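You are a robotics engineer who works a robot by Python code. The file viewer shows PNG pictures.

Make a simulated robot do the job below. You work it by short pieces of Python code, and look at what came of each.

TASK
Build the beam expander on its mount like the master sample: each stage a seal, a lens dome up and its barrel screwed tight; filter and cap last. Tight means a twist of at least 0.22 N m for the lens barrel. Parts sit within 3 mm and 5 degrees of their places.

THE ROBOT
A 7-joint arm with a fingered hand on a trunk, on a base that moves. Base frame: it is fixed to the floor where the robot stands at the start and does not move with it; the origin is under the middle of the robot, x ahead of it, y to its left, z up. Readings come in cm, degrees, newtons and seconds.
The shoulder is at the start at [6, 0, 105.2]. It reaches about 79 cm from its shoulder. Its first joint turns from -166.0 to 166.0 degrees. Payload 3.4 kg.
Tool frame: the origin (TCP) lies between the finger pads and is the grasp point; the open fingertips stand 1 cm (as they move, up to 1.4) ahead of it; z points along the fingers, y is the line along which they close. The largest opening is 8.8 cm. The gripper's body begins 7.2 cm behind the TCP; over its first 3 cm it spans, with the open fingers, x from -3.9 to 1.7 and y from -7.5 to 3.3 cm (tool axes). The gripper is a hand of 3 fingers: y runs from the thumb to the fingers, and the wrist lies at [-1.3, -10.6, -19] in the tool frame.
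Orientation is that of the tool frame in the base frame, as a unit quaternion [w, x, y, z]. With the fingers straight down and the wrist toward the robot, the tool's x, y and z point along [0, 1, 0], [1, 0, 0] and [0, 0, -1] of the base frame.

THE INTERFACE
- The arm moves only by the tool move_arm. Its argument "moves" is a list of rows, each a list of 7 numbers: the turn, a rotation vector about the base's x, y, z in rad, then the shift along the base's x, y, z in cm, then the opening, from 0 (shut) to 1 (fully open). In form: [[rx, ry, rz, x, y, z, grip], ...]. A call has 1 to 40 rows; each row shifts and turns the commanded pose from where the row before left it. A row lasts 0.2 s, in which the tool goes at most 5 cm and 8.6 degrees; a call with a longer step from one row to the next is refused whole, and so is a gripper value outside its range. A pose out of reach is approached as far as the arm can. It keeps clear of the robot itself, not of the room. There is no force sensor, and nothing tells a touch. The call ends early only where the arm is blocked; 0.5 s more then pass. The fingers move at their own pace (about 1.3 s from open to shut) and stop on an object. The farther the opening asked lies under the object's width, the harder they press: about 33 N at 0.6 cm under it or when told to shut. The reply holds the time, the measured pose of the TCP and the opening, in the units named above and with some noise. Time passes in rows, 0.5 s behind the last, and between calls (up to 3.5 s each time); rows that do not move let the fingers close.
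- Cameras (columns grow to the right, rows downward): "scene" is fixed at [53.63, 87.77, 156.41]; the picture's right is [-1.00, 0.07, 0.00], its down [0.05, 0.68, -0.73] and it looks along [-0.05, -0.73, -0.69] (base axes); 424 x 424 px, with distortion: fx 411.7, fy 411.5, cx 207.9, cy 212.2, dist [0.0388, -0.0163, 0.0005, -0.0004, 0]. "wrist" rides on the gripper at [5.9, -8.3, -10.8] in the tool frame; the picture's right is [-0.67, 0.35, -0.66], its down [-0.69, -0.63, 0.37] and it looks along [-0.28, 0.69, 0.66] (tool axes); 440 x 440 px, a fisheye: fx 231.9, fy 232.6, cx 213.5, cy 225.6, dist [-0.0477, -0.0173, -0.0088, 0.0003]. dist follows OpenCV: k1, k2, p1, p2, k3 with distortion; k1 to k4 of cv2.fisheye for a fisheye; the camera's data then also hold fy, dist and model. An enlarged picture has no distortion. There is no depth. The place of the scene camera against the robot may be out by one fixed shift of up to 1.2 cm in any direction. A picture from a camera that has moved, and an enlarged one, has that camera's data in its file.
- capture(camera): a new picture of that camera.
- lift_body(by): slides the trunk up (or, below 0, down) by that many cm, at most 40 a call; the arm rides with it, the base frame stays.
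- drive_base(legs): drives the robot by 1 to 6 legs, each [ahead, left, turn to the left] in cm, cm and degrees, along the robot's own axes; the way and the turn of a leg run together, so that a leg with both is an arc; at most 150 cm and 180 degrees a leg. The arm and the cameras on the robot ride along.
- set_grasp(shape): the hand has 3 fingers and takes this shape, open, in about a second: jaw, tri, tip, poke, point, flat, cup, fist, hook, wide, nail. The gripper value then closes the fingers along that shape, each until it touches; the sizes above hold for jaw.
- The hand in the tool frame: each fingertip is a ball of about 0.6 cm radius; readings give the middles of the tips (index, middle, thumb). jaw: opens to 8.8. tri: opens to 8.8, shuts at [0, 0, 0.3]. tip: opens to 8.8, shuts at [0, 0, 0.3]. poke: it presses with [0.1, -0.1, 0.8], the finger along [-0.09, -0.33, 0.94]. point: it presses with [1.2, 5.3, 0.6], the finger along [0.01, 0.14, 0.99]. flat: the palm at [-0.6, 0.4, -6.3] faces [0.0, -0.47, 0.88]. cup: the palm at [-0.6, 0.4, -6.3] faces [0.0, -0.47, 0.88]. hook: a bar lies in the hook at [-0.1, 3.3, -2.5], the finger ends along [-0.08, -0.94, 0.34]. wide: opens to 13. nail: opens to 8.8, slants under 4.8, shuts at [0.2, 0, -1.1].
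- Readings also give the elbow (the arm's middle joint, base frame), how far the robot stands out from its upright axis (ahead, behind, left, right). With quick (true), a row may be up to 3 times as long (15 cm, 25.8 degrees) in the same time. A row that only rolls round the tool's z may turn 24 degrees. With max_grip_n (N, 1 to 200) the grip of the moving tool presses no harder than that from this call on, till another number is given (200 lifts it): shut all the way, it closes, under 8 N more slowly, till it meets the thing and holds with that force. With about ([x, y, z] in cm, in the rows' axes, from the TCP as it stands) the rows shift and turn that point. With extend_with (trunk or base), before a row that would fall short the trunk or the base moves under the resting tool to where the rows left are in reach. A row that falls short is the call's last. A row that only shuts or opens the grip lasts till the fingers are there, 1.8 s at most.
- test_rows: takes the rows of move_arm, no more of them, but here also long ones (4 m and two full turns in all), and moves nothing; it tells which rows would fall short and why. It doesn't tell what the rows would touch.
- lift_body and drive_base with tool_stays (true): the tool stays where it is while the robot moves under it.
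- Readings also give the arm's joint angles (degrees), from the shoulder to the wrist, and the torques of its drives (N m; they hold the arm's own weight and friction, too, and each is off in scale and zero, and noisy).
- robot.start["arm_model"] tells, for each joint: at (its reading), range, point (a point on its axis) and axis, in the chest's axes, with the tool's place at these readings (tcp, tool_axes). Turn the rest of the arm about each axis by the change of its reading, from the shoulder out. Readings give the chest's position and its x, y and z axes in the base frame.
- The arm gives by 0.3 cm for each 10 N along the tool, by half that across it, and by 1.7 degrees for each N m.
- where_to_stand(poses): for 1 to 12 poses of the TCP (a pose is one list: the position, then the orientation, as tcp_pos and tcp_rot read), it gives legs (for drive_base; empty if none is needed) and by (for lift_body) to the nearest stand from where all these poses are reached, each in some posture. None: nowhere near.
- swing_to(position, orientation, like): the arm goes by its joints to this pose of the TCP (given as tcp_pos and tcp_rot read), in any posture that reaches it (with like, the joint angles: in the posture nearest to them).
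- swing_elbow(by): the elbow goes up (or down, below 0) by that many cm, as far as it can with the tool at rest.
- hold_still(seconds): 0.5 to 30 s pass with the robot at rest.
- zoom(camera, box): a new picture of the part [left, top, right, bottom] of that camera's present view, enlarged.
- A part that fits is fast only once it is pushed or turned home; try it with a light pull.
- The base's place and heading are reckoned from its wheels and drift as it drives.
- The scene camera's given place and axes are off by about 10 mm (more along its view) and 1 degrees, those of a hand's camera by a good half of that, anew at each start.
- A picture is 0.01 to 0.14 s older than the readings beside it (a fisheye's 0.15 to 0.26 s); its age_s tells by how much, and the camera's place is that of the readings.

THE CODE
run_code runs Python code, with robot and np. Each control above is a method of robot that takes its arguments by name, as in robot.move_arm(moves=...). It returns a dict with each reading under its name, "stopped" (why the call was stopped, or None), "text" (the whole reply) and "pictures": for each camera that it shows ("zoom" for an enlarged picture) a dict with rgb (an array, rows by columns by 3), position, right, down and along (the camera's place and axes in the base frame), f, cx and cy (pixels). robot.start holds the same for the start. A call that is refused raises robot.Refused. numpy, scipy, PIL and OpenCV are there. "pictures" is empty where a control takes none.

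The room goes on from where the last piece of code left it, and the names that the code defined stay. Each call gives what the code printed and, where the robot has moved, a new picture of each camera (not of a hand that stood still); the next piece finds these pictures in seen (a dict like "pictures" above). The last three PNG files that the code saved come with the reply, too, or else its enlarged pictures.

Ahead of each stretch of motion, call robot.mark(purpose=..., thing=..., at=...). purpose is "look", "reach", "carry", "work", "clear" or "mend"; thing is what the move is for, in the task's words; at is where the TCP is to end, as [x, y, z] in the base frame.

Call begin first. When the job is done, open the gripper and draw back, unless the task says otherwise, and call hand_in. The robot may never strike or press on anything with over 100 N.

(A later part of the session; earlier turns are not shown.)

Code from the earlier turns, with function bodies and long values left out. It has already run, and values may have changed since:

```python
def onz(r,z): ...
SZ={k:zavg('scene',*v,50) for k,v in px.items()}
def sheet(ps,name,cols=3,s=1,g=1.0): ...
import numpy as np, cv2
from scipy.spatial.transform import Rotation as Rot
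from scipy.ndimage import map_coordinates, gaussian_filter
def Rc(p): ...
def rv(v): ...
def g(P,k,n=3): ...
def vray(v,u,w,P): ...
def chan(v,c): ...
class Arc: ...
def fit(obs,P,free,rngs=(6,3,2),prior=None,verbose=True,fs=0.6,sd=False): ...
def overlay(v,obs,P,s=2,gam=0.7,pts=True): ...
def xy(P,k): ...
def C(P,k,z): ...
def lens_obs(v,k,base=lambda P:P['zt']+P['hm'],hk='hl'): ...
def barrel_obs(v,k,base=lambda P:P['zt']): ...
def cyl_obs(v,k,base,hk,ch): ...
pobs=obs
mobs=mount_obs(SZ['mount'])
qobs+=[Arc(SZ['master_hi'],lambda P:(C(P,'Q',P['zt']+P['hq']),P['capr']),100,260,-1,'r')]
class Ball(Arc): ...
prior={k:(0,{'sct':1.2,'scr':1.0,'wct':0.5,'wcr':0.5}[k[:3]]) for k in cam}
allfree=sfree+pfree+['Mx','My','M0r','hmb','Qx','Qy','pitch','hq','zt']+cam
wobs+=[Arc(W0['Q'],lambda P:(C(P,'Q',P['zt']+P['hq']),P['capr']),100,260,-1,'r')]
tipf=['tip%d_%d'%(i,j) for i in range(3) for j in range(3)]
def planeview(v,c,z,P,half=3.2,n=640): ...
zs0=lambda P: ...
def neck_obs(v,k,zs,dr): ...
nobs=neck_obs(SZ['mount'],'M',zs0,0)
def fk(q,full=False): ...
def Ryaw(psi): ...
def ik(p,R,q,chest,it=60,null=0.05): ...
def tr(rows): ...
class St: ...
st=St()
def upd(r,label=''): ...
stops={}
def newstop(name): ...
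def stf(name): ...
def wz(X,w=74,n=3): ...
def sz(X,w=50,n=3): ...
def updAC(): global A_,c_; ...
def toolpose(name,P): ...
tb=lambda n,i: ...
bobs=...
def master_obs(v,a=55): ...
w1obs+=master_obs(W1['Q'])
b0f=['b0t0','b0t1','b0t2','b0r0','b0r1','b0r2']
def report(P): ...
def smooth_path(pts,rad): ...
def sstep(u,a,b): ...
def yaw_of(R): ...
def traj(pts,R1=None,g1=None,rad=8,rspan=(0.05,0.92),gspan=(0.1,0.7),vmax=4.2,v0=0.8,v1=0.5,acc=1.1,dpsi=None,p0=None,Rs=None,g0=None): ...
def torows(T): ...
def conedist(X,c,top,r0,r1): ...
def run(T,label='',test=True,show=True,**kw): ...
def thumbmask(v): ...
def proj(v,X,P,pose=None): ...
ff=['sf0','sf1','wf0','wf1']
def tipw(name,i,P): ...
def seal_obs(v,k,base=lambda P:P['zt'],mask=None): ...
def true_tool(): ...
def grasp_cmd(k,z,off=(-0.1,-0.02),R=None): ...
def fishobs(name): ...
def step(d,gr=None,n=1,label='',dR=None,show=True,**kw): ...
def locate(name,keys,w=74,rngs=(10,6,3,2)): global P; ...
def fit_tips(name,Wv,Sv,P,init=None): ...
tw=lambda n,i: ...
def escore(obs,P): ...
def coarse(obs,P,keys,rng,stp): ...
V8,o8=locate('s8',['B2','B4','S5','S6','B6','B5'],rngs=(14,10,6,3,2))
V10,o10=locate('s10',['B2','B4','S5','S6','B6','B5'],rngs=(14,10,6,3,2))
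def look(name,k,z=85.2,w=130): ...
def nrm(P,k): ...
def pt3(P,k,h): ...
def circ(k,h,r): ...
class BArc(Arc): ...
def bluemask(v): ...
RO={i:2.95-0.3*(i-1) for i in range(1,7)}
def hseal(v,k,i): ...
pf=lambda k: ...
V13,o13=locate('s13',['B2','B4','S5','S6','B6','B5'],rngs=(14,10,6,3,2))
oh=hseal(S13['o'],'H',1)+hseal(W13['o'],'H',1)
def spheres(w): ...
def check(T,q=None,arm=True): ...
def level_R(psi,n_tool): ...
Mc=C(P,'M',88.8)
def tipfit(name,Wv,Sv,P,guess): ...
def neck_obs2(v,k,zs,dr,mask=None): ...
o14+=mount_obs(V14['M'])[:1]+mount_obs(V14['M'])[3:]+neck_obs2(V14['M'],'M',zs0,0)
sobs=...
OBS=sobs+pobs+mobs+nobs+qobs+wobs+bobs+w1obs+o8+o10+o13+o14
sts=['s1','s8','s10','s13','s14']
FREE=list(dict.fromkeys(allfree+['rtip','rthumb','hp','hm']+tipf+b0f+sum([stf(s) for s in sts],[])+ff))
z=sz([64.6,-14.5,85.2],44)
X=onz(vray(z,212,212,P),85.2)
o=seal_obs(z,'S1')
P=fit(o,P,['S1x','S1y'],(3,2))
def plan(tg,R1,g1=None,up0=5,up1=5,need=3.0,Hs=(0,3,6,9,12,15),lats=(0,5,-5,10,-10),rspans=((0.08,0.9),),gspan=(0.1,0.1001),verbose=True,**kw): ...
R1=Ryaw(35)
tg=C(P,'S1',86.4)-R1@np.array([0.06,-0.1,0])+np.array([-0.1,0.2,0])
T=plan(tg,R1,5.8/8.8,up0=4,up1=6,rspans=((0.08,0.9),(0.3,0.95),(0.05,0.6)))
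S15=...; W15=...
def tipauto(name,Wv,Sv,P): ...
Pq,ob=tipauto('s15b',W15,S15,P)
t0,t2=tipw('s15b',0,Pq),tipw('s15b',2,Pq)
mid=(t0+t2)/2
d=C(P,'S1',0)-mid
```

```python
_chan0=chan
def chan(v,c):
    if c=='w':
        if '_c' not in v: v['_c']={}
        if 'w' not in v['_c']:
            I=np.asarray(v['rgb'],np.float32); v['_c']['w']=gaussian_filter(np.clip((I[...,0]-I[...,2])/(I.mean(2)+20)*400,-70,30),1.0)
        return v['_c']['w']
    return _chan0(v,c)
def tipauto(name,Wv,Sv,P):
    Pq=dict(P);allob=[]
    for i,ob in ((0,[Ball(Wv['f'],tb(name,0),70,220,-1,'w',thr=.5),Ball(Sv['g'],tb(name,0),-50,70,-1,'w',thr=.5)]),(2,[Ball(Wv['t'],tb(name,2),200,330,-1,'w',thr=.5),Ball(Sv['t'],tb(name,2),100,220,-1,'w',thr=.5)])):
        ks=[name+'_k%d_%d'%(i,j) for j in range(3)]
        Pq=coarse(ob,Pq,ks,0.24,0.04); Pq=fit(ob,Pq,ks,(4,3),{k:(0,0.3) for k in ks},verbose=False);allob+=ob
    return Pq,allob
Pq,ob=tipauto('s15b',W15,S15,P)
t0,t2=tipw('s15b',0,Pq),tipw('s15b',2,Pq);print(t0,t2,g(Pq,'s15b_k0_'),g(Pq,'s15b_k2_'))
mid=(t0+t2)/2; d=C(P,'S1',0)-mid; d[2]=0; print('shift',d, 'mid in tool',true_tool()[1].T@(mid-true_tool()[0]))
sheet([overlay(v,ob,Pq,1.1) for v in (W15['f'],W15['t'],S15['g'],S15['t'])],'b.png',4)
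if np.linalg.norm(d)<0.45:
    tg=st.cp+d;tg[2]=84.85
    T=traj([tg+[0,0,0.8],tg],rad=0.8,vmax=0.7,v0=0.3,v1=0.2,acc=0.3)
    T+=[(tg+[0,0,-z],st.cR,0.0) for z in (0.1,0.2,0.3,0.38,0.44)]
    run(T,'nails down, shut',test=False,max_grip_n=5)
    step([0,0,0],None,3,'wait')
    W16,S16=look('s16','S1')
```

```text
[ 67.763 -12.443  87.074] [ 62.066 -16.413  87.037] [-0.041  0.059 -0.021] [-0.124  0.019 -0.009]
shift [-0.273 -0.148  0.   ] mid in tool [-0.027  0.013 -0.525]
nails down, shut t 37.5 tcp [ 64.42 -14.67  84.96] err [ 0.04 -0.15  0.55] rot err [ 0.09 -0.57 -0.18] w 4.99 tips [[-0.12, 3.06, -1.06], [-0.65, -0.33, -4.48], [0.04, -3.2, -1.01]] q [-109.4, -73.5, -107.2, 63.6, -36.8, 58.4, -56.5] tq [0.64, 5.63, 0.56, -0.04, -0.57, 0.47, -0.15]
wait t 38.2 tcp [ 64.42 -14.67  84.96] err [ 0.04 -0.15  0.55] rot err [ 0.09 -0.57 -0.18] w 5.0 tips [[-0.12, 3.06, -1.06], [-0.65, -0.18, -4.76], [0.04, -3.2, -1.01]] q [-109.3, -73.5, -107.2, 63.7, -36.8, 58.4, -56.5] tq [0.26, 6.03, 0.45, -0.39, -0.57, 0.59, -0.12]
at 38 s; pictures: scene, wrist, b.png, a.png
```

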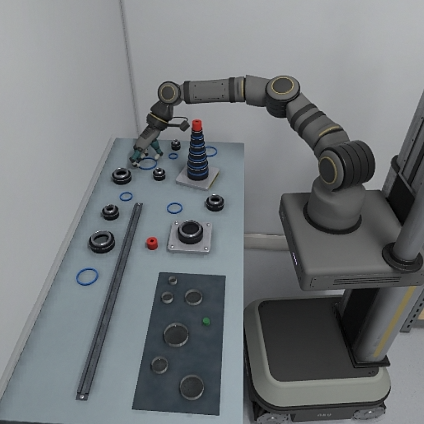

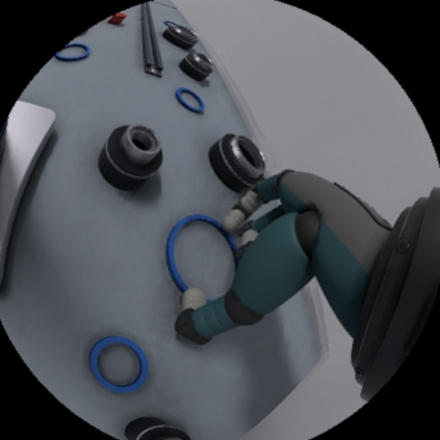

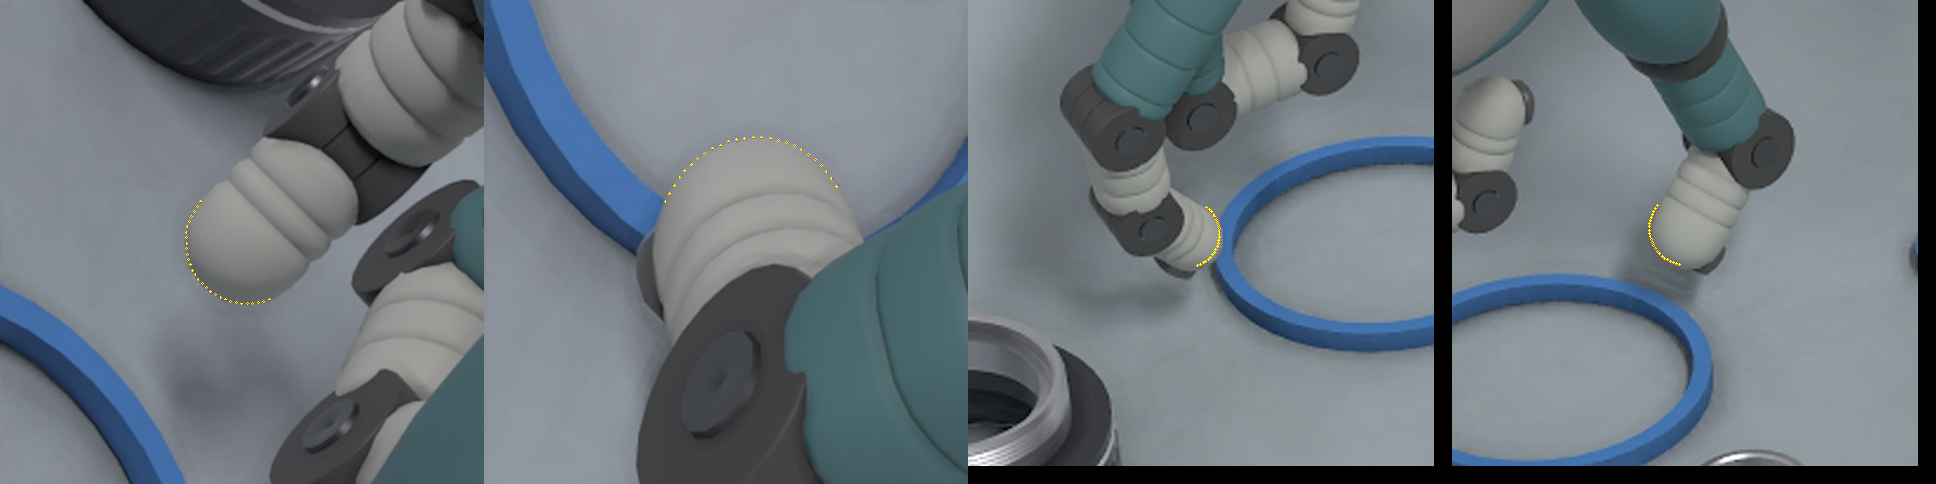

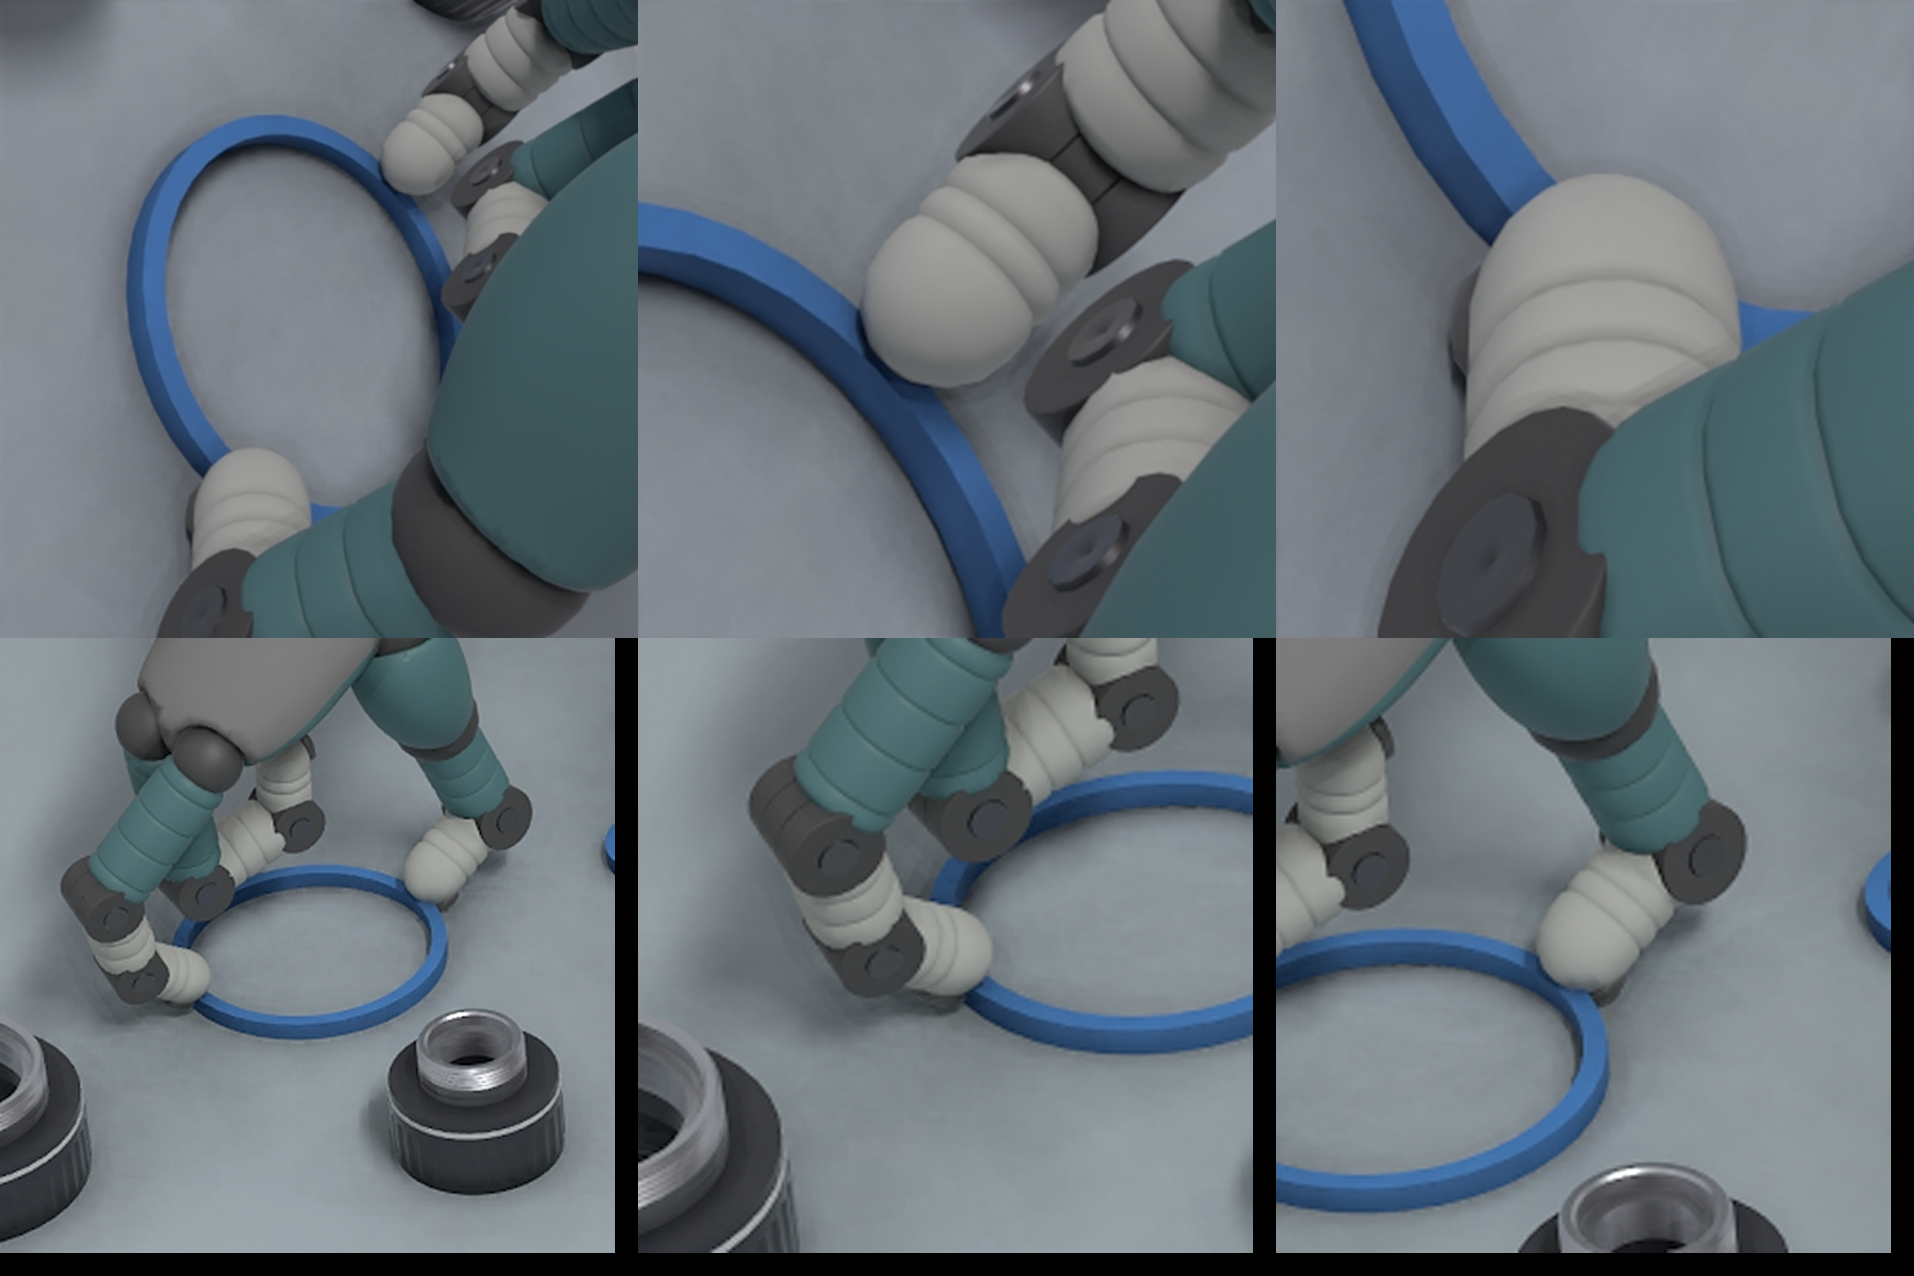

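```python
robot.mark(purpose='mend',thing='seal of stage 1',at=[64.5,-14.6,86.6])
box=[145,205,265,325]
def wbox(box,n=2):
    acc=0
    for i in range(n):
        p=robot.zoom(camera='wrist',box=box)['pictures']['zoom'];acc=acc+p['rgb'].astype(np.float32)
    p=dict(p);p['rgb']=acc/n;p['cam']='wrist';p['box']=box;return p
def toolview(v):
    # the same picture, with its camera put in the tool frame
    q=dict(v);q.pop('_R',None);q.pop('st',None)
    q['right'],q['down'],q['along']=A_@np.diag([1,-1,-1.]);q['position']=np.diag([1,-1,-1.])@c_;return q
def ring_in_hand(v,i,Pi=None):
    q=toolview(v);Pq=dict(P) if Pi is None else dict(Pi)
    o=hseal(q,'H',i)
    if Pi is None:
        Pq.update(Hx=0,Hy=0,Hz=0.1,Ha=0,Hb=0);Pq=coarse(o,Pq,['Hx','Hy','Hz'],0.3,0.1)
    Pq=fit(o,Pq,pf('H'),(10,6,3,2),{'Hb':(0,1.0)},verbose=False)
    print('   in hand (x, -y, up, tilt)',np.array([Pq[k] for k in pf('H')]).round(3));return Pq,q,o
fr=[wbox(box)];Ph,_,_=ring_in_hand(fr[0],1)
T=[(st.cp+np.array([0,0,z]),st.cR,st.g) for z in (0.8,1.6,2.2)]
run(T,'lift S1',test=False)
for i in range(4):
    fr.append(wbox(box));Ph,_,_=ring_in_hand(fr[-1],1,Ph)
    if st.w<4.6 or i==3: break
    r=upd(robot.hold_still(seconds=0.7));print(r['time'],st.w,st.tips.tolist())
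sheet(fr,'a.png',3,1.4,0.7)
```

```text
in hand (x, -y, up, tilt) [ 0.02  -0.025  0.187 -0.297 -0.51 ]
lift S1 t 39.2 tcp [ 64.34 -14.72  86.61] err [-0.04 -0.2   0.  ] rot err [ 0.05 -0.15 -0.28] w 5.02 tips [[-0.07, 3.09, -0.93], [-0.65, -0.18, -4.76], [-0.01, -3.23, -0.94]] q [-109.4, -71.9, -106.3, 62.9, -36.4, 60.5, -55.8] tq [-0.05, 8.65, 3.13, -2.55, 0.37, -0.12, -0.06]
   in hand (x, -y, up, tilt) [0.045 0.041 0.134 0.421 0.005]
39.9 5.02 [[-0.07, 3.09, -0.93], [-0.65, -0.18, -4.76], [-0.01, -3.23, -0.94]]
   in hand (x, -y, up, tilt) [0.043 0.035 0.128 0.472 0.058]
40.6 5.02 [[-0.07, 3.09, -0.93], [-0.65, -0.18, -4.76], [-0.01, -3.23, -0.94]]
   in hand (x, -y, up, tilt) [0.044 0.037 0.13  0.489 0.022]
41.3 5.02 [[-0.07, 3.09, -0.93], [-0.65, -0.18, -4.76], [-0.01, -3.23, -0.94]]
   in hand (x, -y, up, tilt) [0.043 0.033 0.127 0.467 0.082]
at 41 s; pictures: scene, wrist, a.png
```

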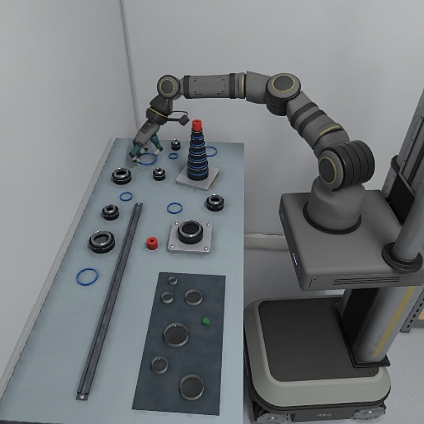

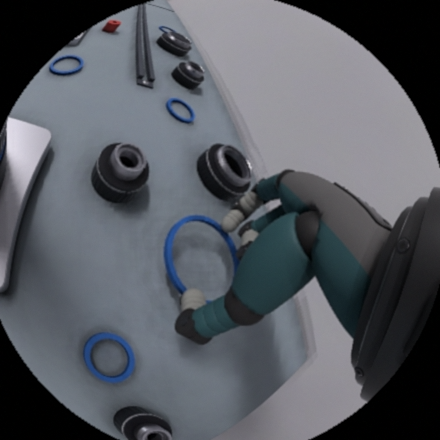

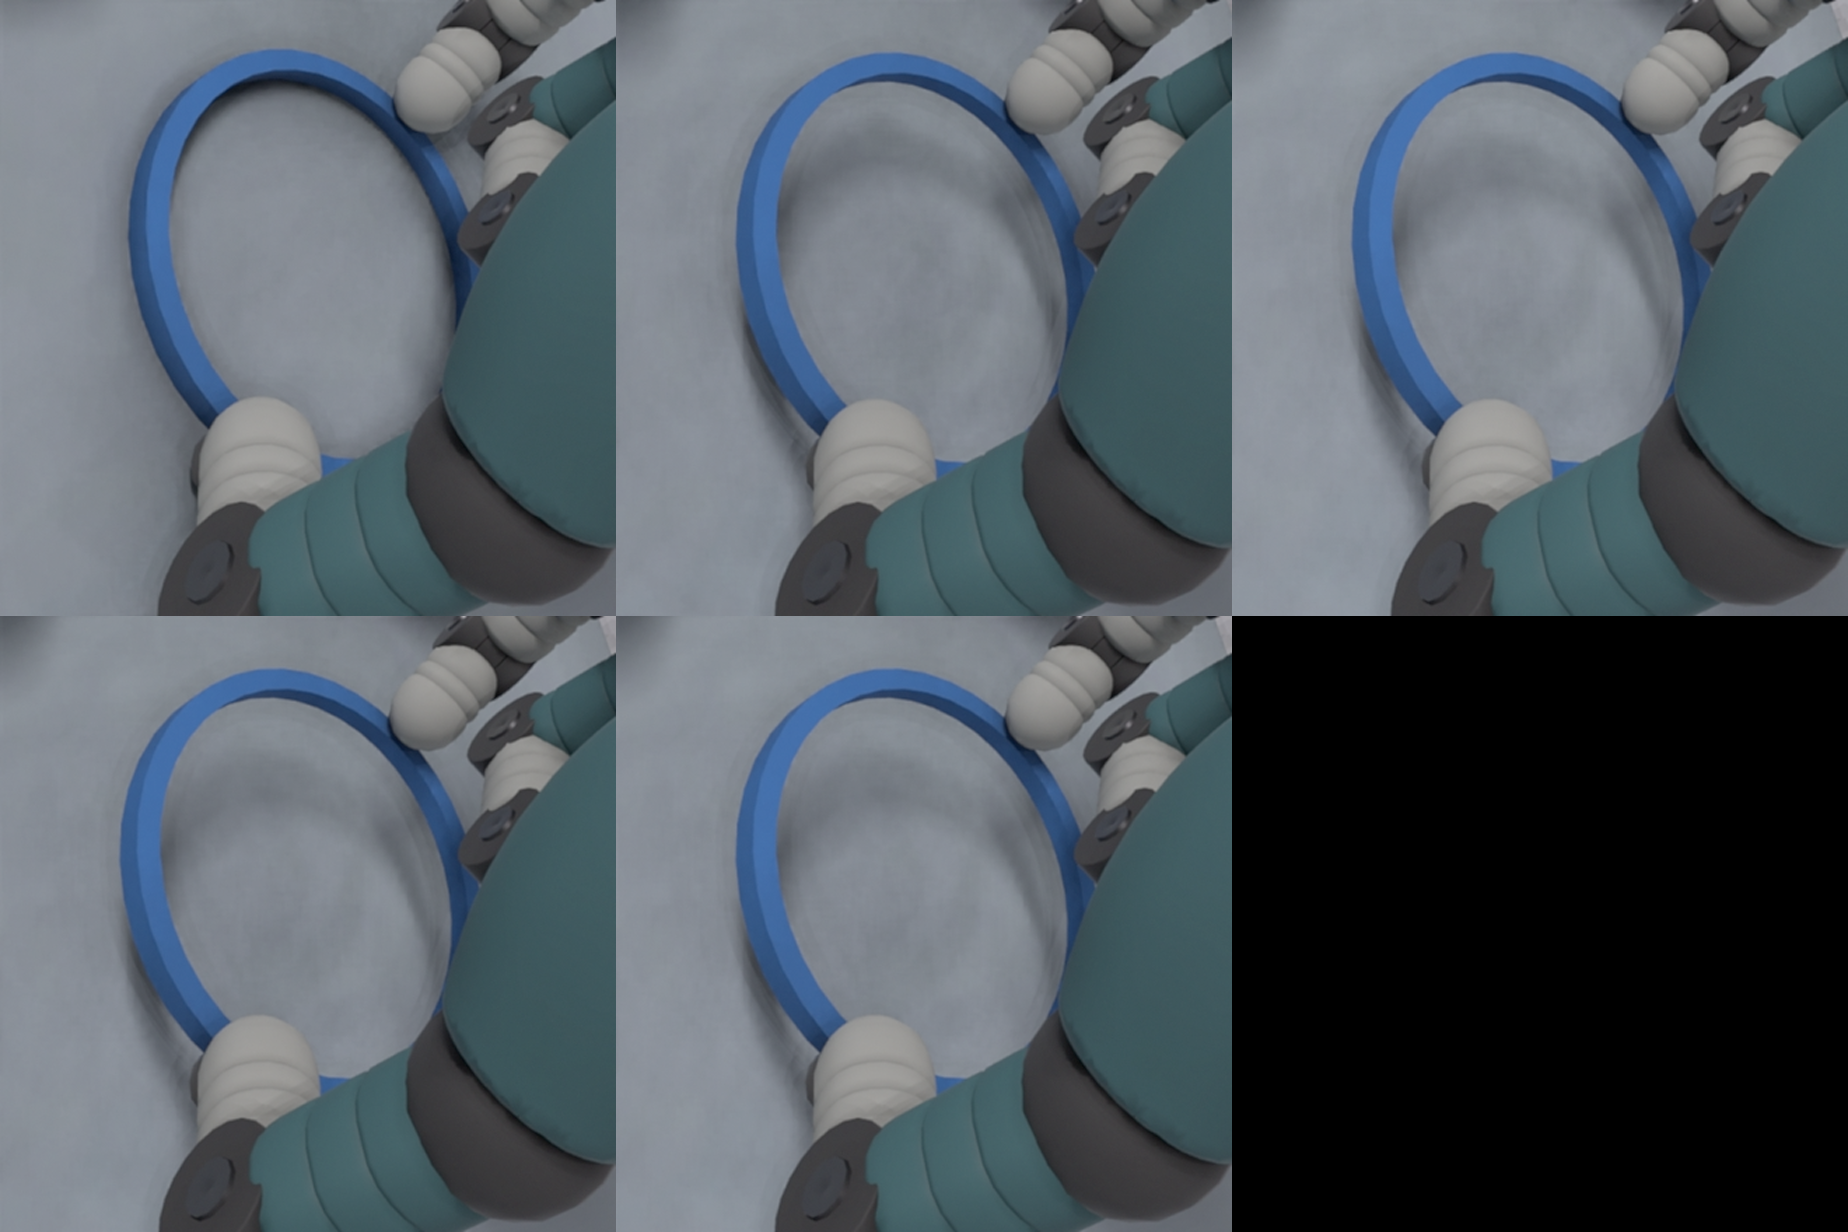

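```python
st.held=3.0
robot.mark(purpose='carry',thing='seal of stage 1',at=[52.57,17.44,88.0])
R1=Ryaw(15);tg=C(P,'M',89.35)+np.array([-0.15,0,0])
T=plan(tg,R1,None,up0=4,up1=4,rspans=((0.08,0.9),(0.3,0.95)),vmax=3.2,acc=0.6,v0=0.4,v1=0.3)
if plan.clear>2.5:
    run(T+[T[-1]]*2,'over mount')
    newstop('s17')
    v=wbox(box);Ph,_,_=ring_in_hand(v,1,Ph)
    W17={'o':wz(Mc,140)};S17={'o':sz(Mc,60)}
    sheet([overlay(v,[],P,2.2) for v in (W17['o'],S17['o'])],'a.png',2)
```

```text
plan rows 20 H,lat,rs (6, -5, (0.3, 0.95)) {'master': 3.1, 'tower': 4.7, 'wall': 7.4, 'reach': 52.7, 'j6': 12.8, 'elz': 107.6} {'master': (4, 13), 'wall': (0, 6), 'tower': (14, 14)} [-80. -10. -70. 135. -22.  13.  12.]
over mount t 45.8 tcp [52.44 17.44 89.44] err [0.02 0.   0.09] rot err [-0.18  0.14 -0.05] w 5.02 tips [[-0.08, 3.0, -0.86], [-0.65, -0.18, -4.76], [-0.01, -3.23, -0.94]] q [-79.9, -9.4, -70.4, 134.0, -18.0, 13.0, 7.9] tq [0.84, -0.46, -0.17, -5.16, -0.05, -0.47, -0.01]
   in hand (x, -y, up, tilt) [ 0.144  0.189  0.273  0.854 -0.49 ]
at 46 s; pictures: scene, wrist, a.png
```

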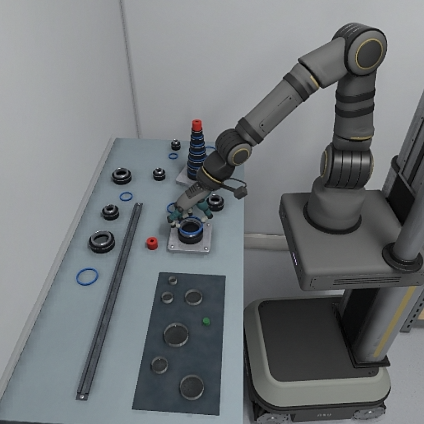

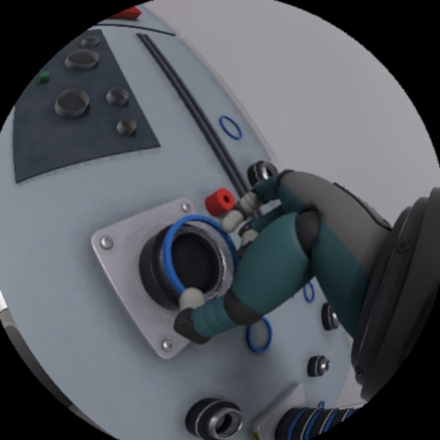

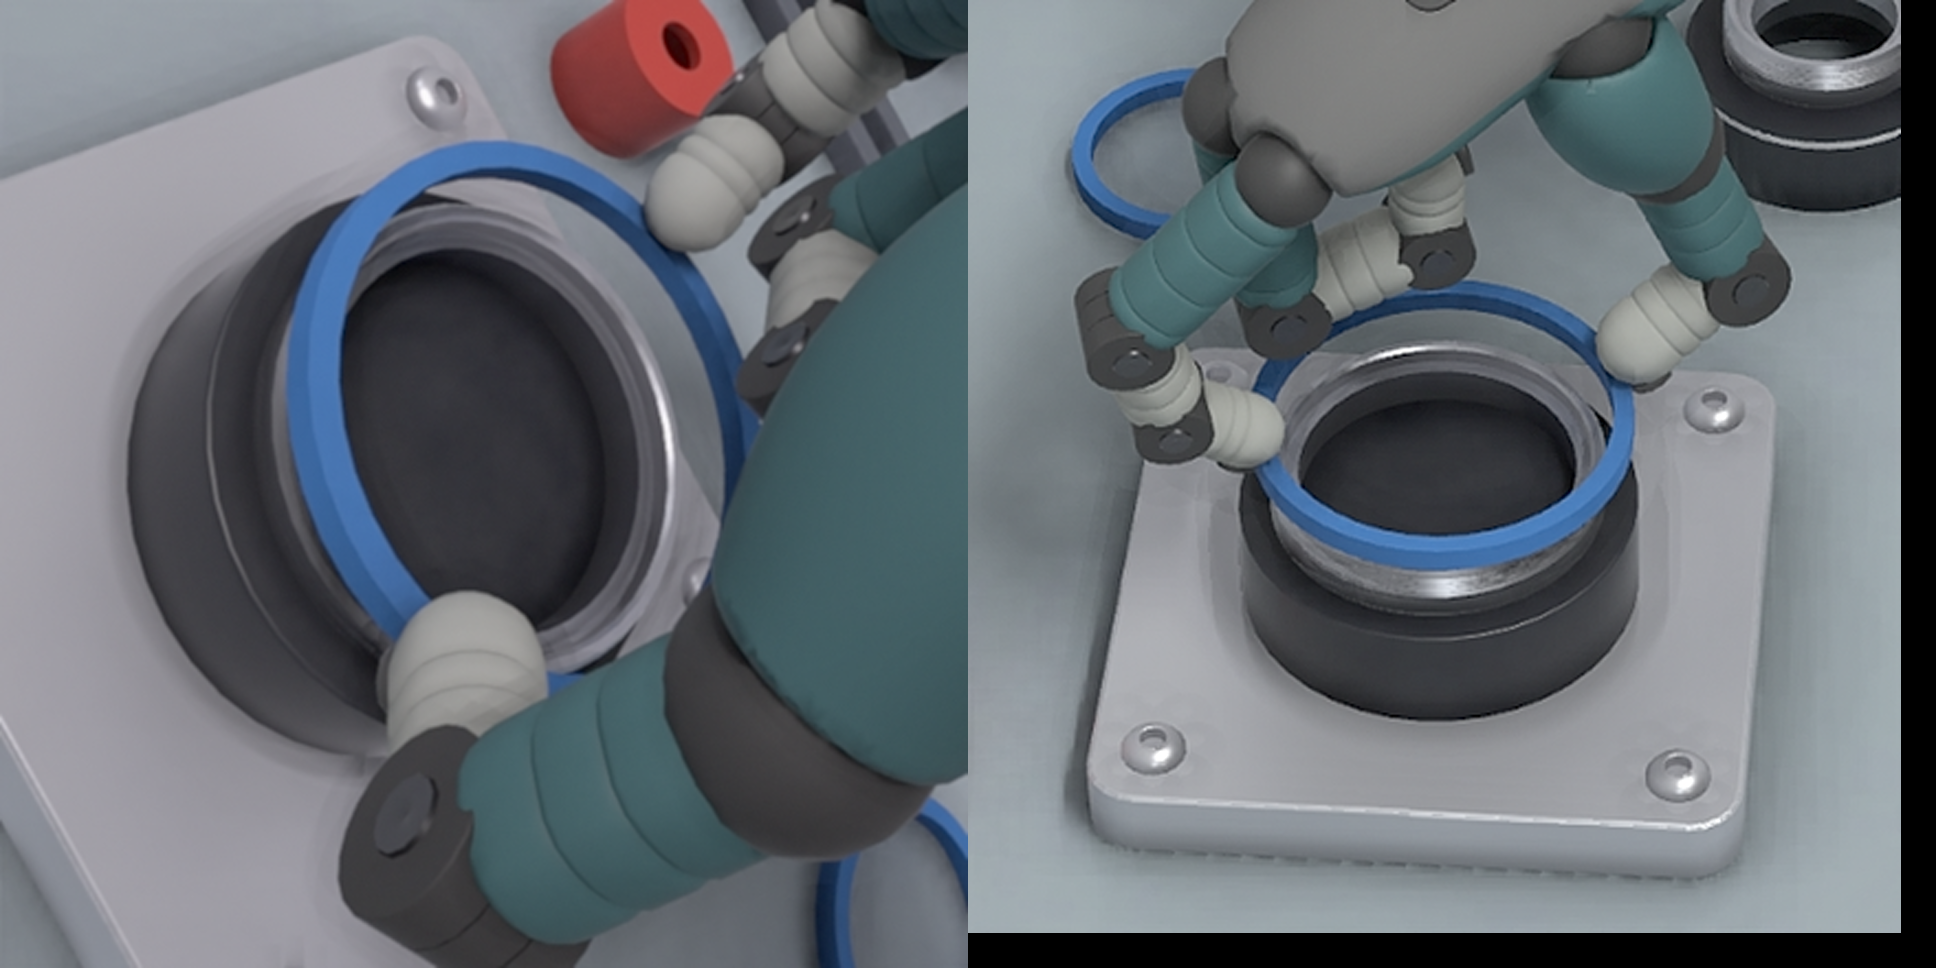

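```python
def notblue(v,extra=None):
    I=np.asarray(v['rgb'],np.float32); blue=((I[...,2]-I[...,1])>18)&((I[...,2]-I[...,0])>35)
    fing=((I[...,0]-I[...,2]>0)&(I.mean(2)>90))|((I[...,1]-I[...,0]>14)&(I[...,0]<80))
    fing=cv2.morphologyEx(fing.astype(np.uint8),cv2.MORPH_OPEN,np.ones((7,7),np.uint8))
    ok=cv2.dilate((blue|(fing>0)).astype(np.uint8),np.ones((9,9),np.uint8))==0
    return lambda e: ok[np.clip(e[:,1].astype(int),0,ok.shape[0]-1),np.clip(e[:,0].astype(int),0,ok.shape[1]-1)]
def ref_obs(keys,w=74):
    V={k:wz(C(P,k,85.6),w,2) for k in keys};ob=[]
    for k in keys:
        v=V[k]
        ob+= barrel_obs(v,k) if k[0]=='B' else seal_obs(v,k) if k[0]=='S' else lens_obs(v,k) if k[0]=='L' else cyl_obs(v,'cap',lambda P:P['zt'],'hc','r') if k=='cap' else cyl_obs(v,'F',lambda P:P['zt']+P['hm'],'hf','g')
    return V,ob
def base_obs(v):
    m=notblue(v)
    return [Arc(v,lambda P:(C(P,'M',P['zt']+P['hp']),P['M0r']),-75,75,1,mask=m),Arc(v,lambda P:(C(P,'M',P['zt']+P['hmb']),P['M0r']),-30,30,'ridge',thr=0.5,mask=m)]
Vr,orf=ref_obs(['L3','L5','L6','cap','B3','S3'])
m=notblue(W17['o'])
ot=base_obs(W17['o'])+neck_obs2(W17['o'],'M',zs0,0,m)[:1]
P=coarse(orf+ot,P,stf('s17')[:3],0.2,0.1)
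P=fit(orf+ot,P,stf('s17'),(8,5,3,2),sd=True);print(g(P,'s17_t'),g(P,'s17_r'),[round(P['_sd'][k],3) for k in stf('s17')])
pT,RT=true_tool();print('tool',pT,pT-st.cp)
P.update(Hx=pT[0],Hy=pT[1],Hz=pT[2]+0.1,Ha=0,Hb=0)
oh=hseal(S17['o'],'H',1)+hseal(W17['o'],'H',1)
P=coarse(oh,P,['Hx','Hy','Hz'],0.3,0.1)
P=fit(oh,P,pf('H')+['eb_scene','eb_wrist'],(8,5,3,2),sd=True)
print({k:(round(float(P[k]),3),round(P['_sd'][k],3)) for k in pf('H')+['eb_scene','eb_wrist']})
print('offset from neck top',pt3(P,'H',0)-C(P,'M',zs0(P)+0.85))
sheet([overlay(v,oh+ot,P,2.2) for v in (W17['o'],S17['o'])],'a.png',2)
```

```text
n 555 med|r| 0.17 out 1%
[ 0.024 -0.073 -0.084] [-0.01   0.095 -0.021] [0.003, 0.005, 0.003, 0.021, 0.012, 0.013]
Traceback (most recent call last):
  File "code56", line 22, in <module>
    pT,RT=true_tool();print('tool',pT,pT-st.cp)
          ~~~~~~~~~^^
  File "code30", line 3, in true_tool
    def true_tool(): return toolpose(st.stop,P)
                            ~~~~~~~~^^^^^^^^^^^
  File "code22", line 12, in toolpose
    s=stops[name]; p=s['pc']+g(P,name+'_t');R=rv(np.radians(g(P,name+'_r')))@s['Rc']
                     ~^^^^^^
KeyError: 'pc'
at 46 s; pictures: 801_zoom.png, 802_zoom.png, 803_zoom.png
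```

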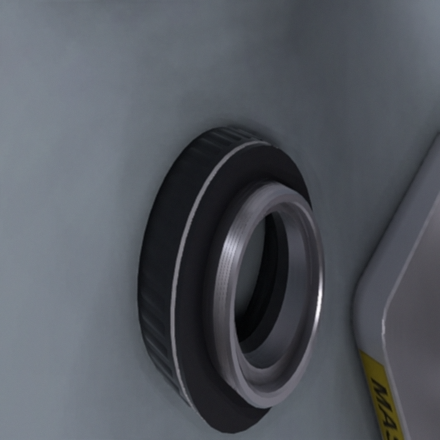

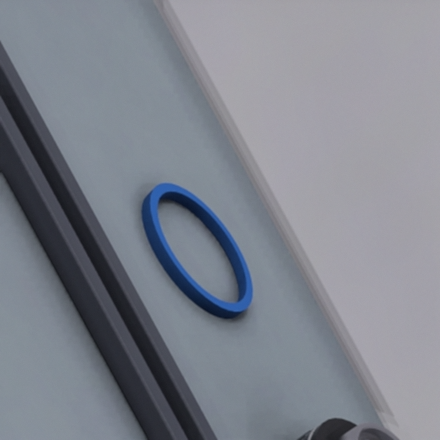

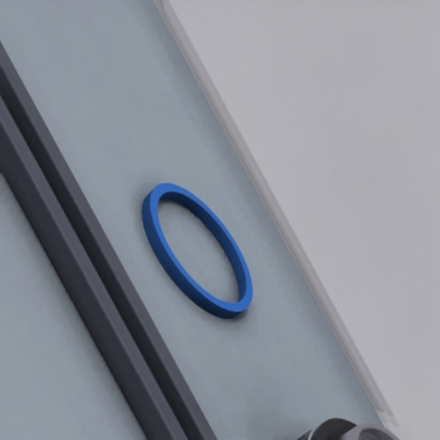

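```python
def updAC():
    for s in stops.values():
        if 'pc' not in s: s['Rc']=Rc(s['f']).T@A_; s['pc']=s['f']['position']-s['Rc']@c_
_newstop=newstop
def newstop(name=None):
    name=name or 'n%d'%len(stops); _newstop(name); updAC(); return name
updAC()
pT,RT=true_tool();print('tool',pT,pT-st.cp)
P.update(Hx=pT[0],Hy=pT[1],Hz=pT[2]+0.1,Ha=0,Hb=0)
oh=hseal(S17['o'],'H',1)+hseal(W17['o'],'H',1)
P=coarse(oh,P,['Hx','Hy','Hz'],0.3,0.1)
P=fit(oh,P,pf('H')+['eb_scene','eb_wrist'],(8,5,3,2),sd=True)
print({k:(round(float(P[k]),3),round(P['_sd'][k],3)) for k in pf('H')+['eb_scene','eb_wrist']})
print('offset from neck top',pt3(P,'H',0)-C(P,'M',zs0(P)+0.85))
sheet([overlay(v,oh+ot,P,2.2) for v in (W17['o'],S17['o'])],'a.png',2)
```

```text
tool [52.548 17.373 89.456] [ 0.128 -0.064  0.106]
n 142 med|r| 0.29 out 9%
{'Hx': (52.507, 0.007), 'Hy': (17.45, 0.007), 'Hz': (89.499, 0.008), 'Ha': (-0.444, 0.172), 'Hb': (0.896, 0.199), 'eb_scene': (-0.005, 0.046), 'eb_wrist': (0.7, 0.265)}
offset from neck top [-0.063  0.013  0.584]
at 46 s; pictures: a.png
```

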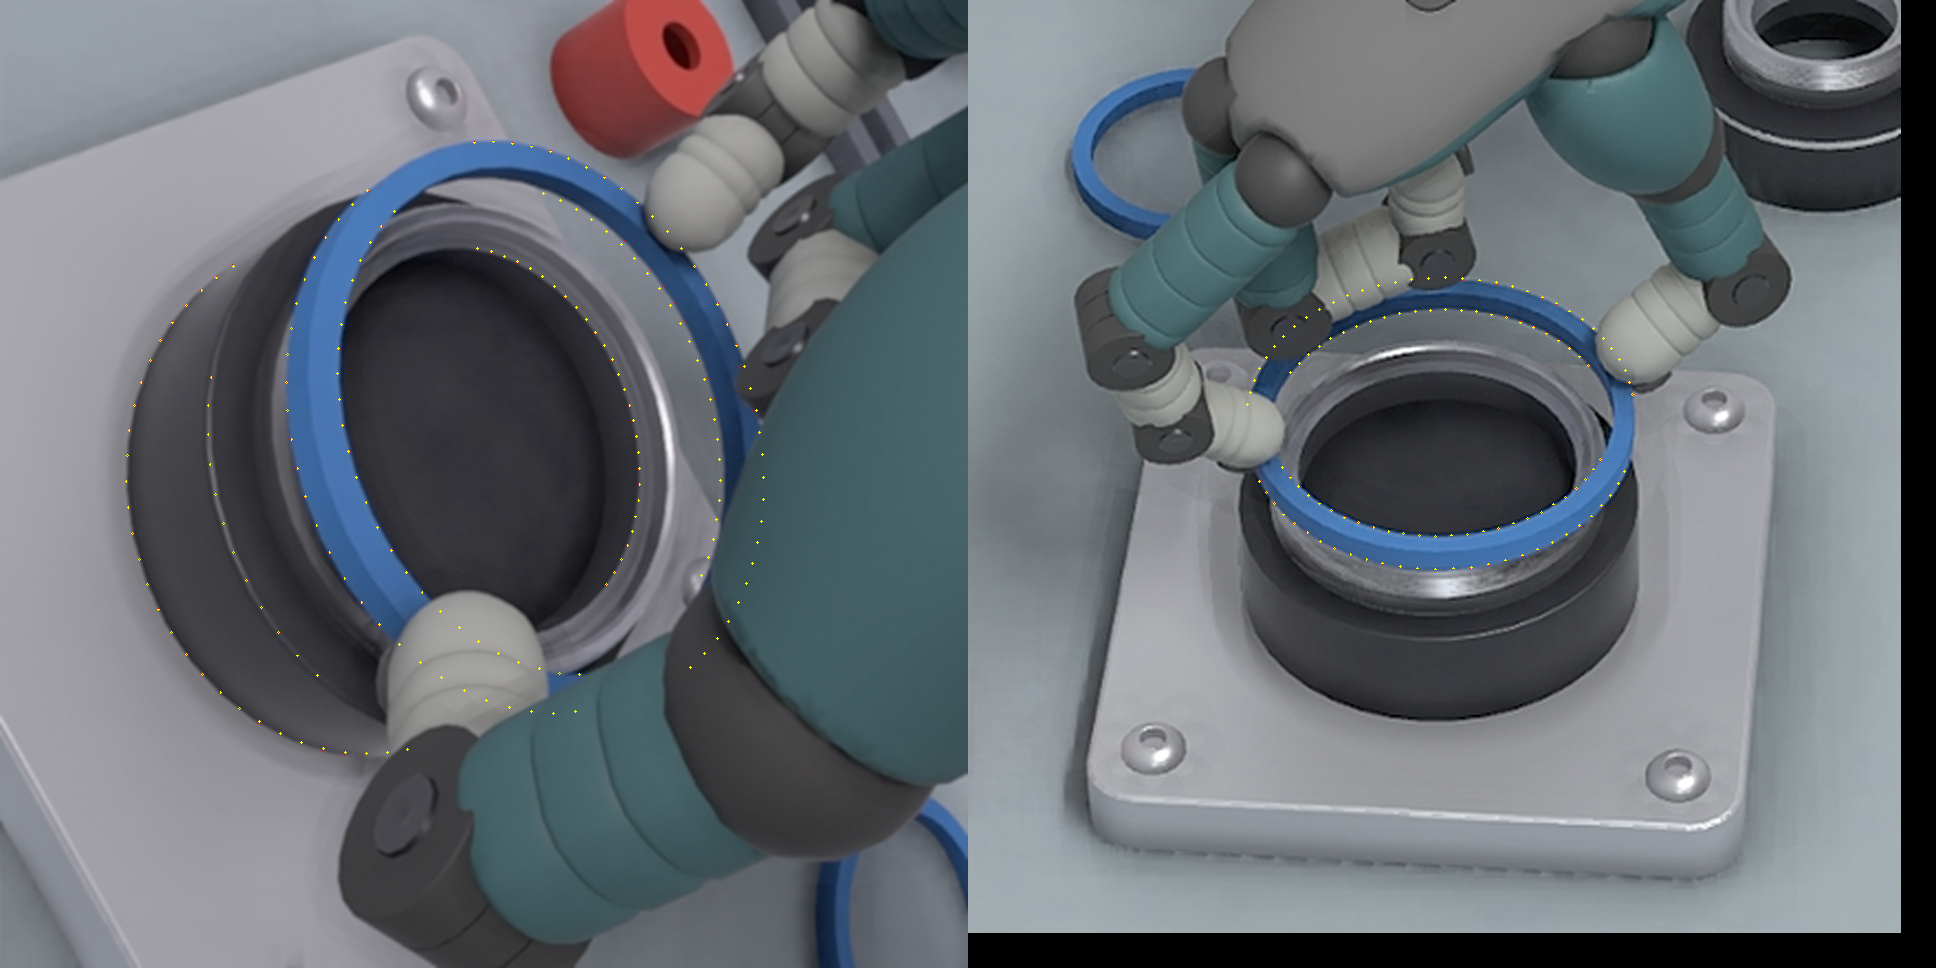

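```python
REF=['L3','L5','L6','cap','B3','S3']
P.update(Tx=P['Mx'],Ty=P['My'],Tz=zs0(P),Ta=0,Tb=0)
def pose_at_tower(extra=lambda v:[],w=140,zc=None):
    global P
    n=newstop(); c=pt3(P,'T',0.8) if zc is None else C(P,'T',zc)
    Wv=wz(c,w);Sv=sz(c,60)
    Vr,orf=ref_obs(REF)
    Wb=wz(C(P,'M',87),140,2) if P['Tz']>89 else Wv
    ot=base_obs(Wb)+extra(Wv)
    P=coarse(orf+ot,P,stf(n)[:3],0.2,0.1)
    P=fit(orf+ot,P,stf(n),(8,5,3,2),verbose=False)
    pT,RT=true_tool();print('tool',pT,'true-cmd',pT-st.cp,'tilt',np.degrees(Rot.from_matrix(RT@st.cR.T).as_rotvec()))
    return Wv,Sv,ot
def meas_seal(i,guess=None,w=140):
    global P
    Wv,Sv,ot=pose_at_tower(lambda v:neck_obs2(v,'T',lambda P:P['Tz'],0.3*(i-1),notblue(v))[:1] if i==1 else [],w)
    pT,RT=true_tool()
    gz=pT+[0,0,0.05] if guess is None else guess
    P.update(Hx=gz[0],Hy=gz[1],Hz=gz[2],Ha=0,Hb=0)
    oh=hseal(Sv,'H',i)+hseal(Wv,'H',i)
    P=coarse(oh,P,['Hx','Hy','Hz'],0.3,0.1)
    P=fit(oh,P,pf('H')+['eb_scene','eb_wrist'],(8,5,3,2),{'eb_scene':(0,0.1),'eb_wrist':(0,0.5)})
    d=pt3(P,'H',0)-pt3(P,'T',0.85)
    print('seal bottom from neck top',d,'tilt',round(P['Ha'],2),round(P['Hb'],2),'in tool',RT.T@(pt3(P,'H',0)-pT))
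    sheet([overlay(v,oh+ot,P,2.2) for v in (Wv,Sv)],'a.png',2)
    return d
def glide(d,n=2,gr=None,wait=2,label='',dR=None,**kw):
    d=np.array(d,float);gr=st.g if gr is None else gr;dR=np.zeros(3) if dR is None else np.array(dR,float)
    T=[(st.cp+d*k,rv(dR*k)@st.cR,gr) for k in [float(sstep((j+1)/n,0,1)) for j in range(n)]]
    return run(T+[T[-1]]*wait,label,test=False,**kw)
glide([0.063,-0.013,-0.43],2,label='lower')
d=meas_seal(1)
```

```text
lower t 46.7 tcp [52.5  17.38 88.93] err [ 0.02 -0.04  0.01] rot err [-0.18  0.14 -0.05] w 5.02 tips [[-0.08, 3.0, -0.86], [-0.65, -0.18, -4.76], [-0.01, -3.23, -0.94]] q [-82.8, -8.7, -73.7, 134.3, -16.6, 11.9, 6.6] tq [-0.03, -0.05, -0.48, -4.85, 0.03, -0.54, -0.05]
tool [52.595 17.334 88.99 ] true-cmd [ 0.113 -0.09   0.07 ] tilt [-0.148  0.105 -0.016]
n 128 med|r| 0.27 out 7%
seal bottom from neck top [-0.046 -0.016  0.145] tilt -0.48 0.63 in tool [ 0.103 -0.047 -0.071]
at 47 s; pictures: scene, wrist, a.png
```

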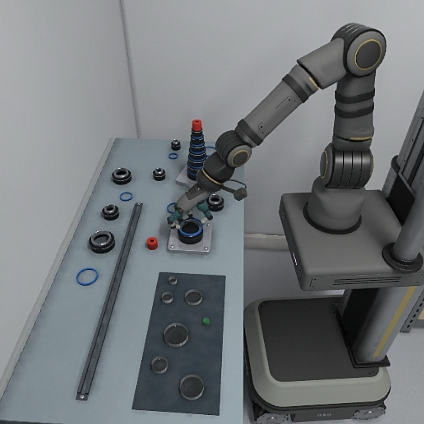

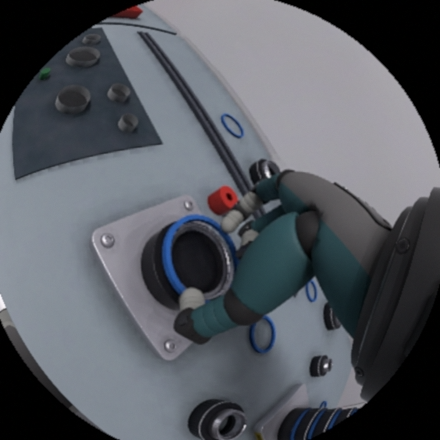

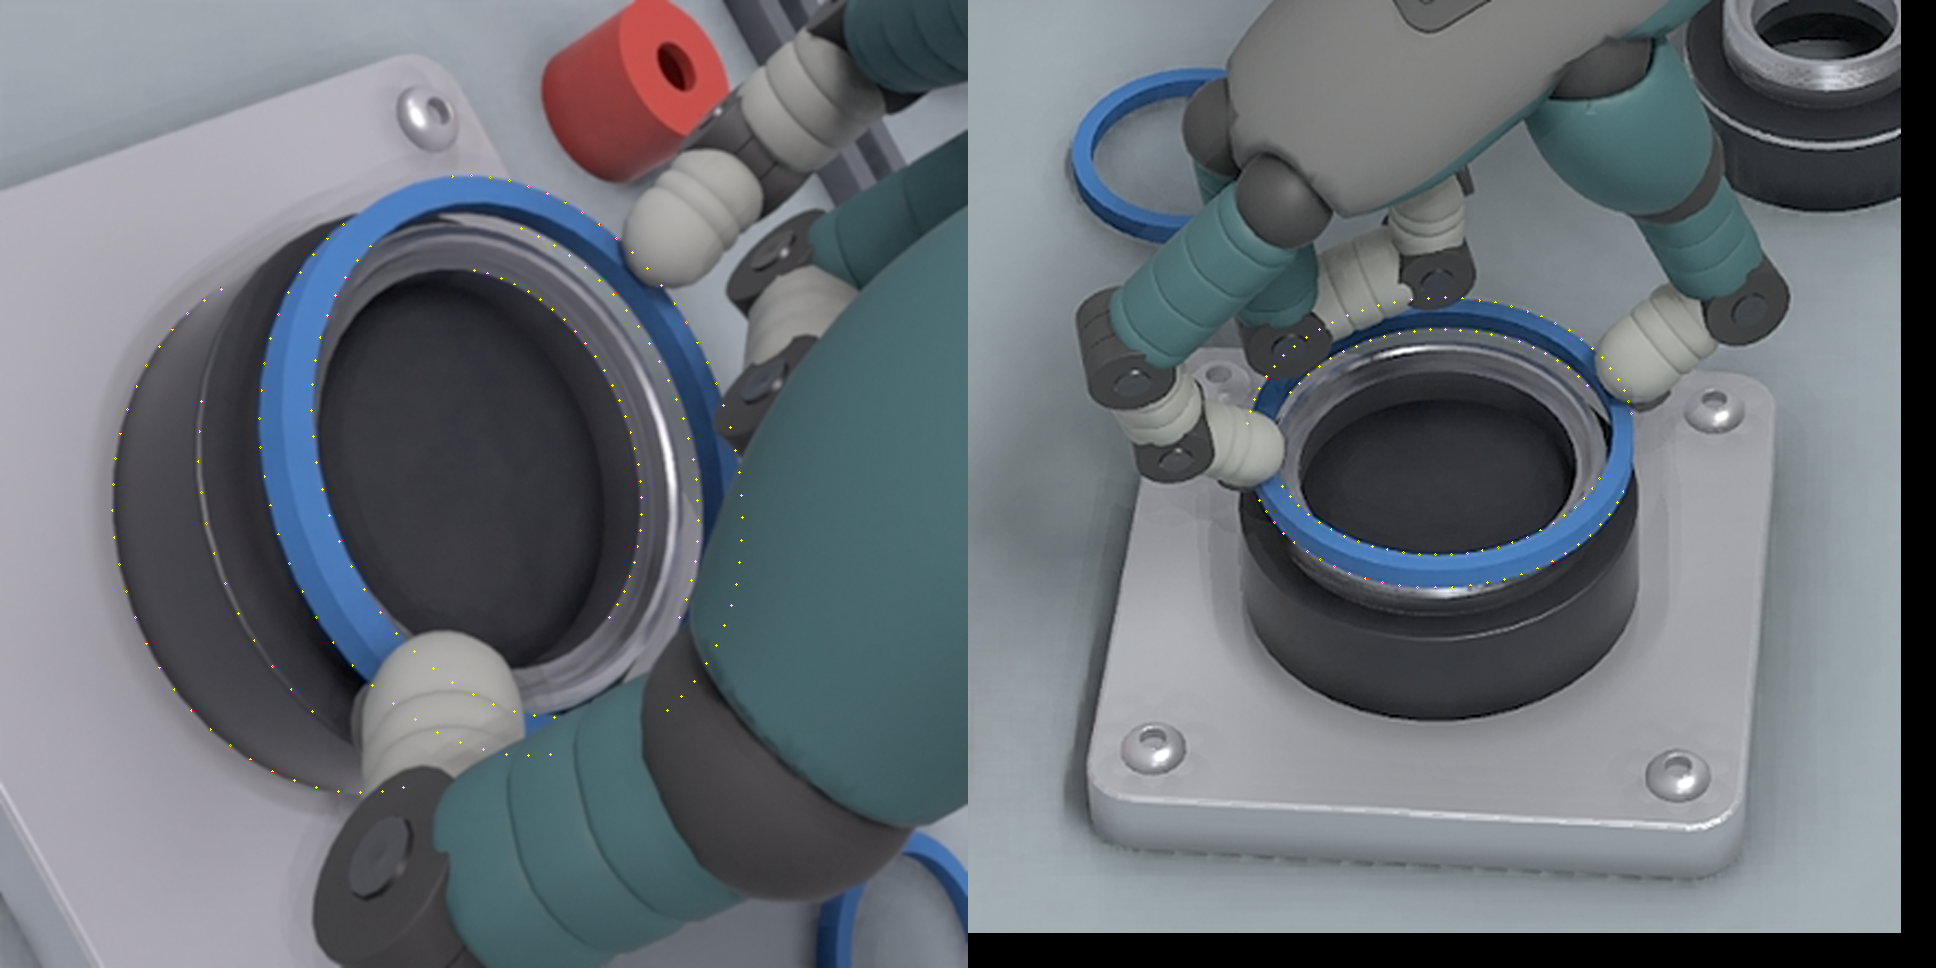

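```python
p=st.cp+np.array([0.042,0.016,0])
T=[(p+[0,0,-z],st.cR,st.g) for z in (0.05,0.2,0.45,0.65,0.75,0.75)]
run(T,'seal down',test=False)
d=meas_seal(1)
```

```text
seal down t 48.0 tcp [52.56 17.25 88.23] err [ 0.04 -0.19  0.06] rot err [-0.09  0.07 -0.05] w 5.02 tips [[-0.08, 3.0, -0.86], [-0.65, -0.18, -4.76], [-0.01, -3.23, -0.94]] q [-90.6, -7.6, -81.8, 134.6, -14.0, 10.1, 4.3] tq [-0.17, 0.27, -0.51, -4.69, 0.02, -0.55, -0.05]
tool [52.649 17.38  88.286] true-cmd [ 0.124 -0.06   0.116] tilt [-0.152  0.085  0.004]
n 116 med|r| 0.39 out 5%
seal bottom from neck top [ 0.055  0.027 -0.612] tilt -0.65 1.09 in tool [ 0.087 -0.001 -0.017]
at 48 s; pictures: scene, wrist, a.png
```

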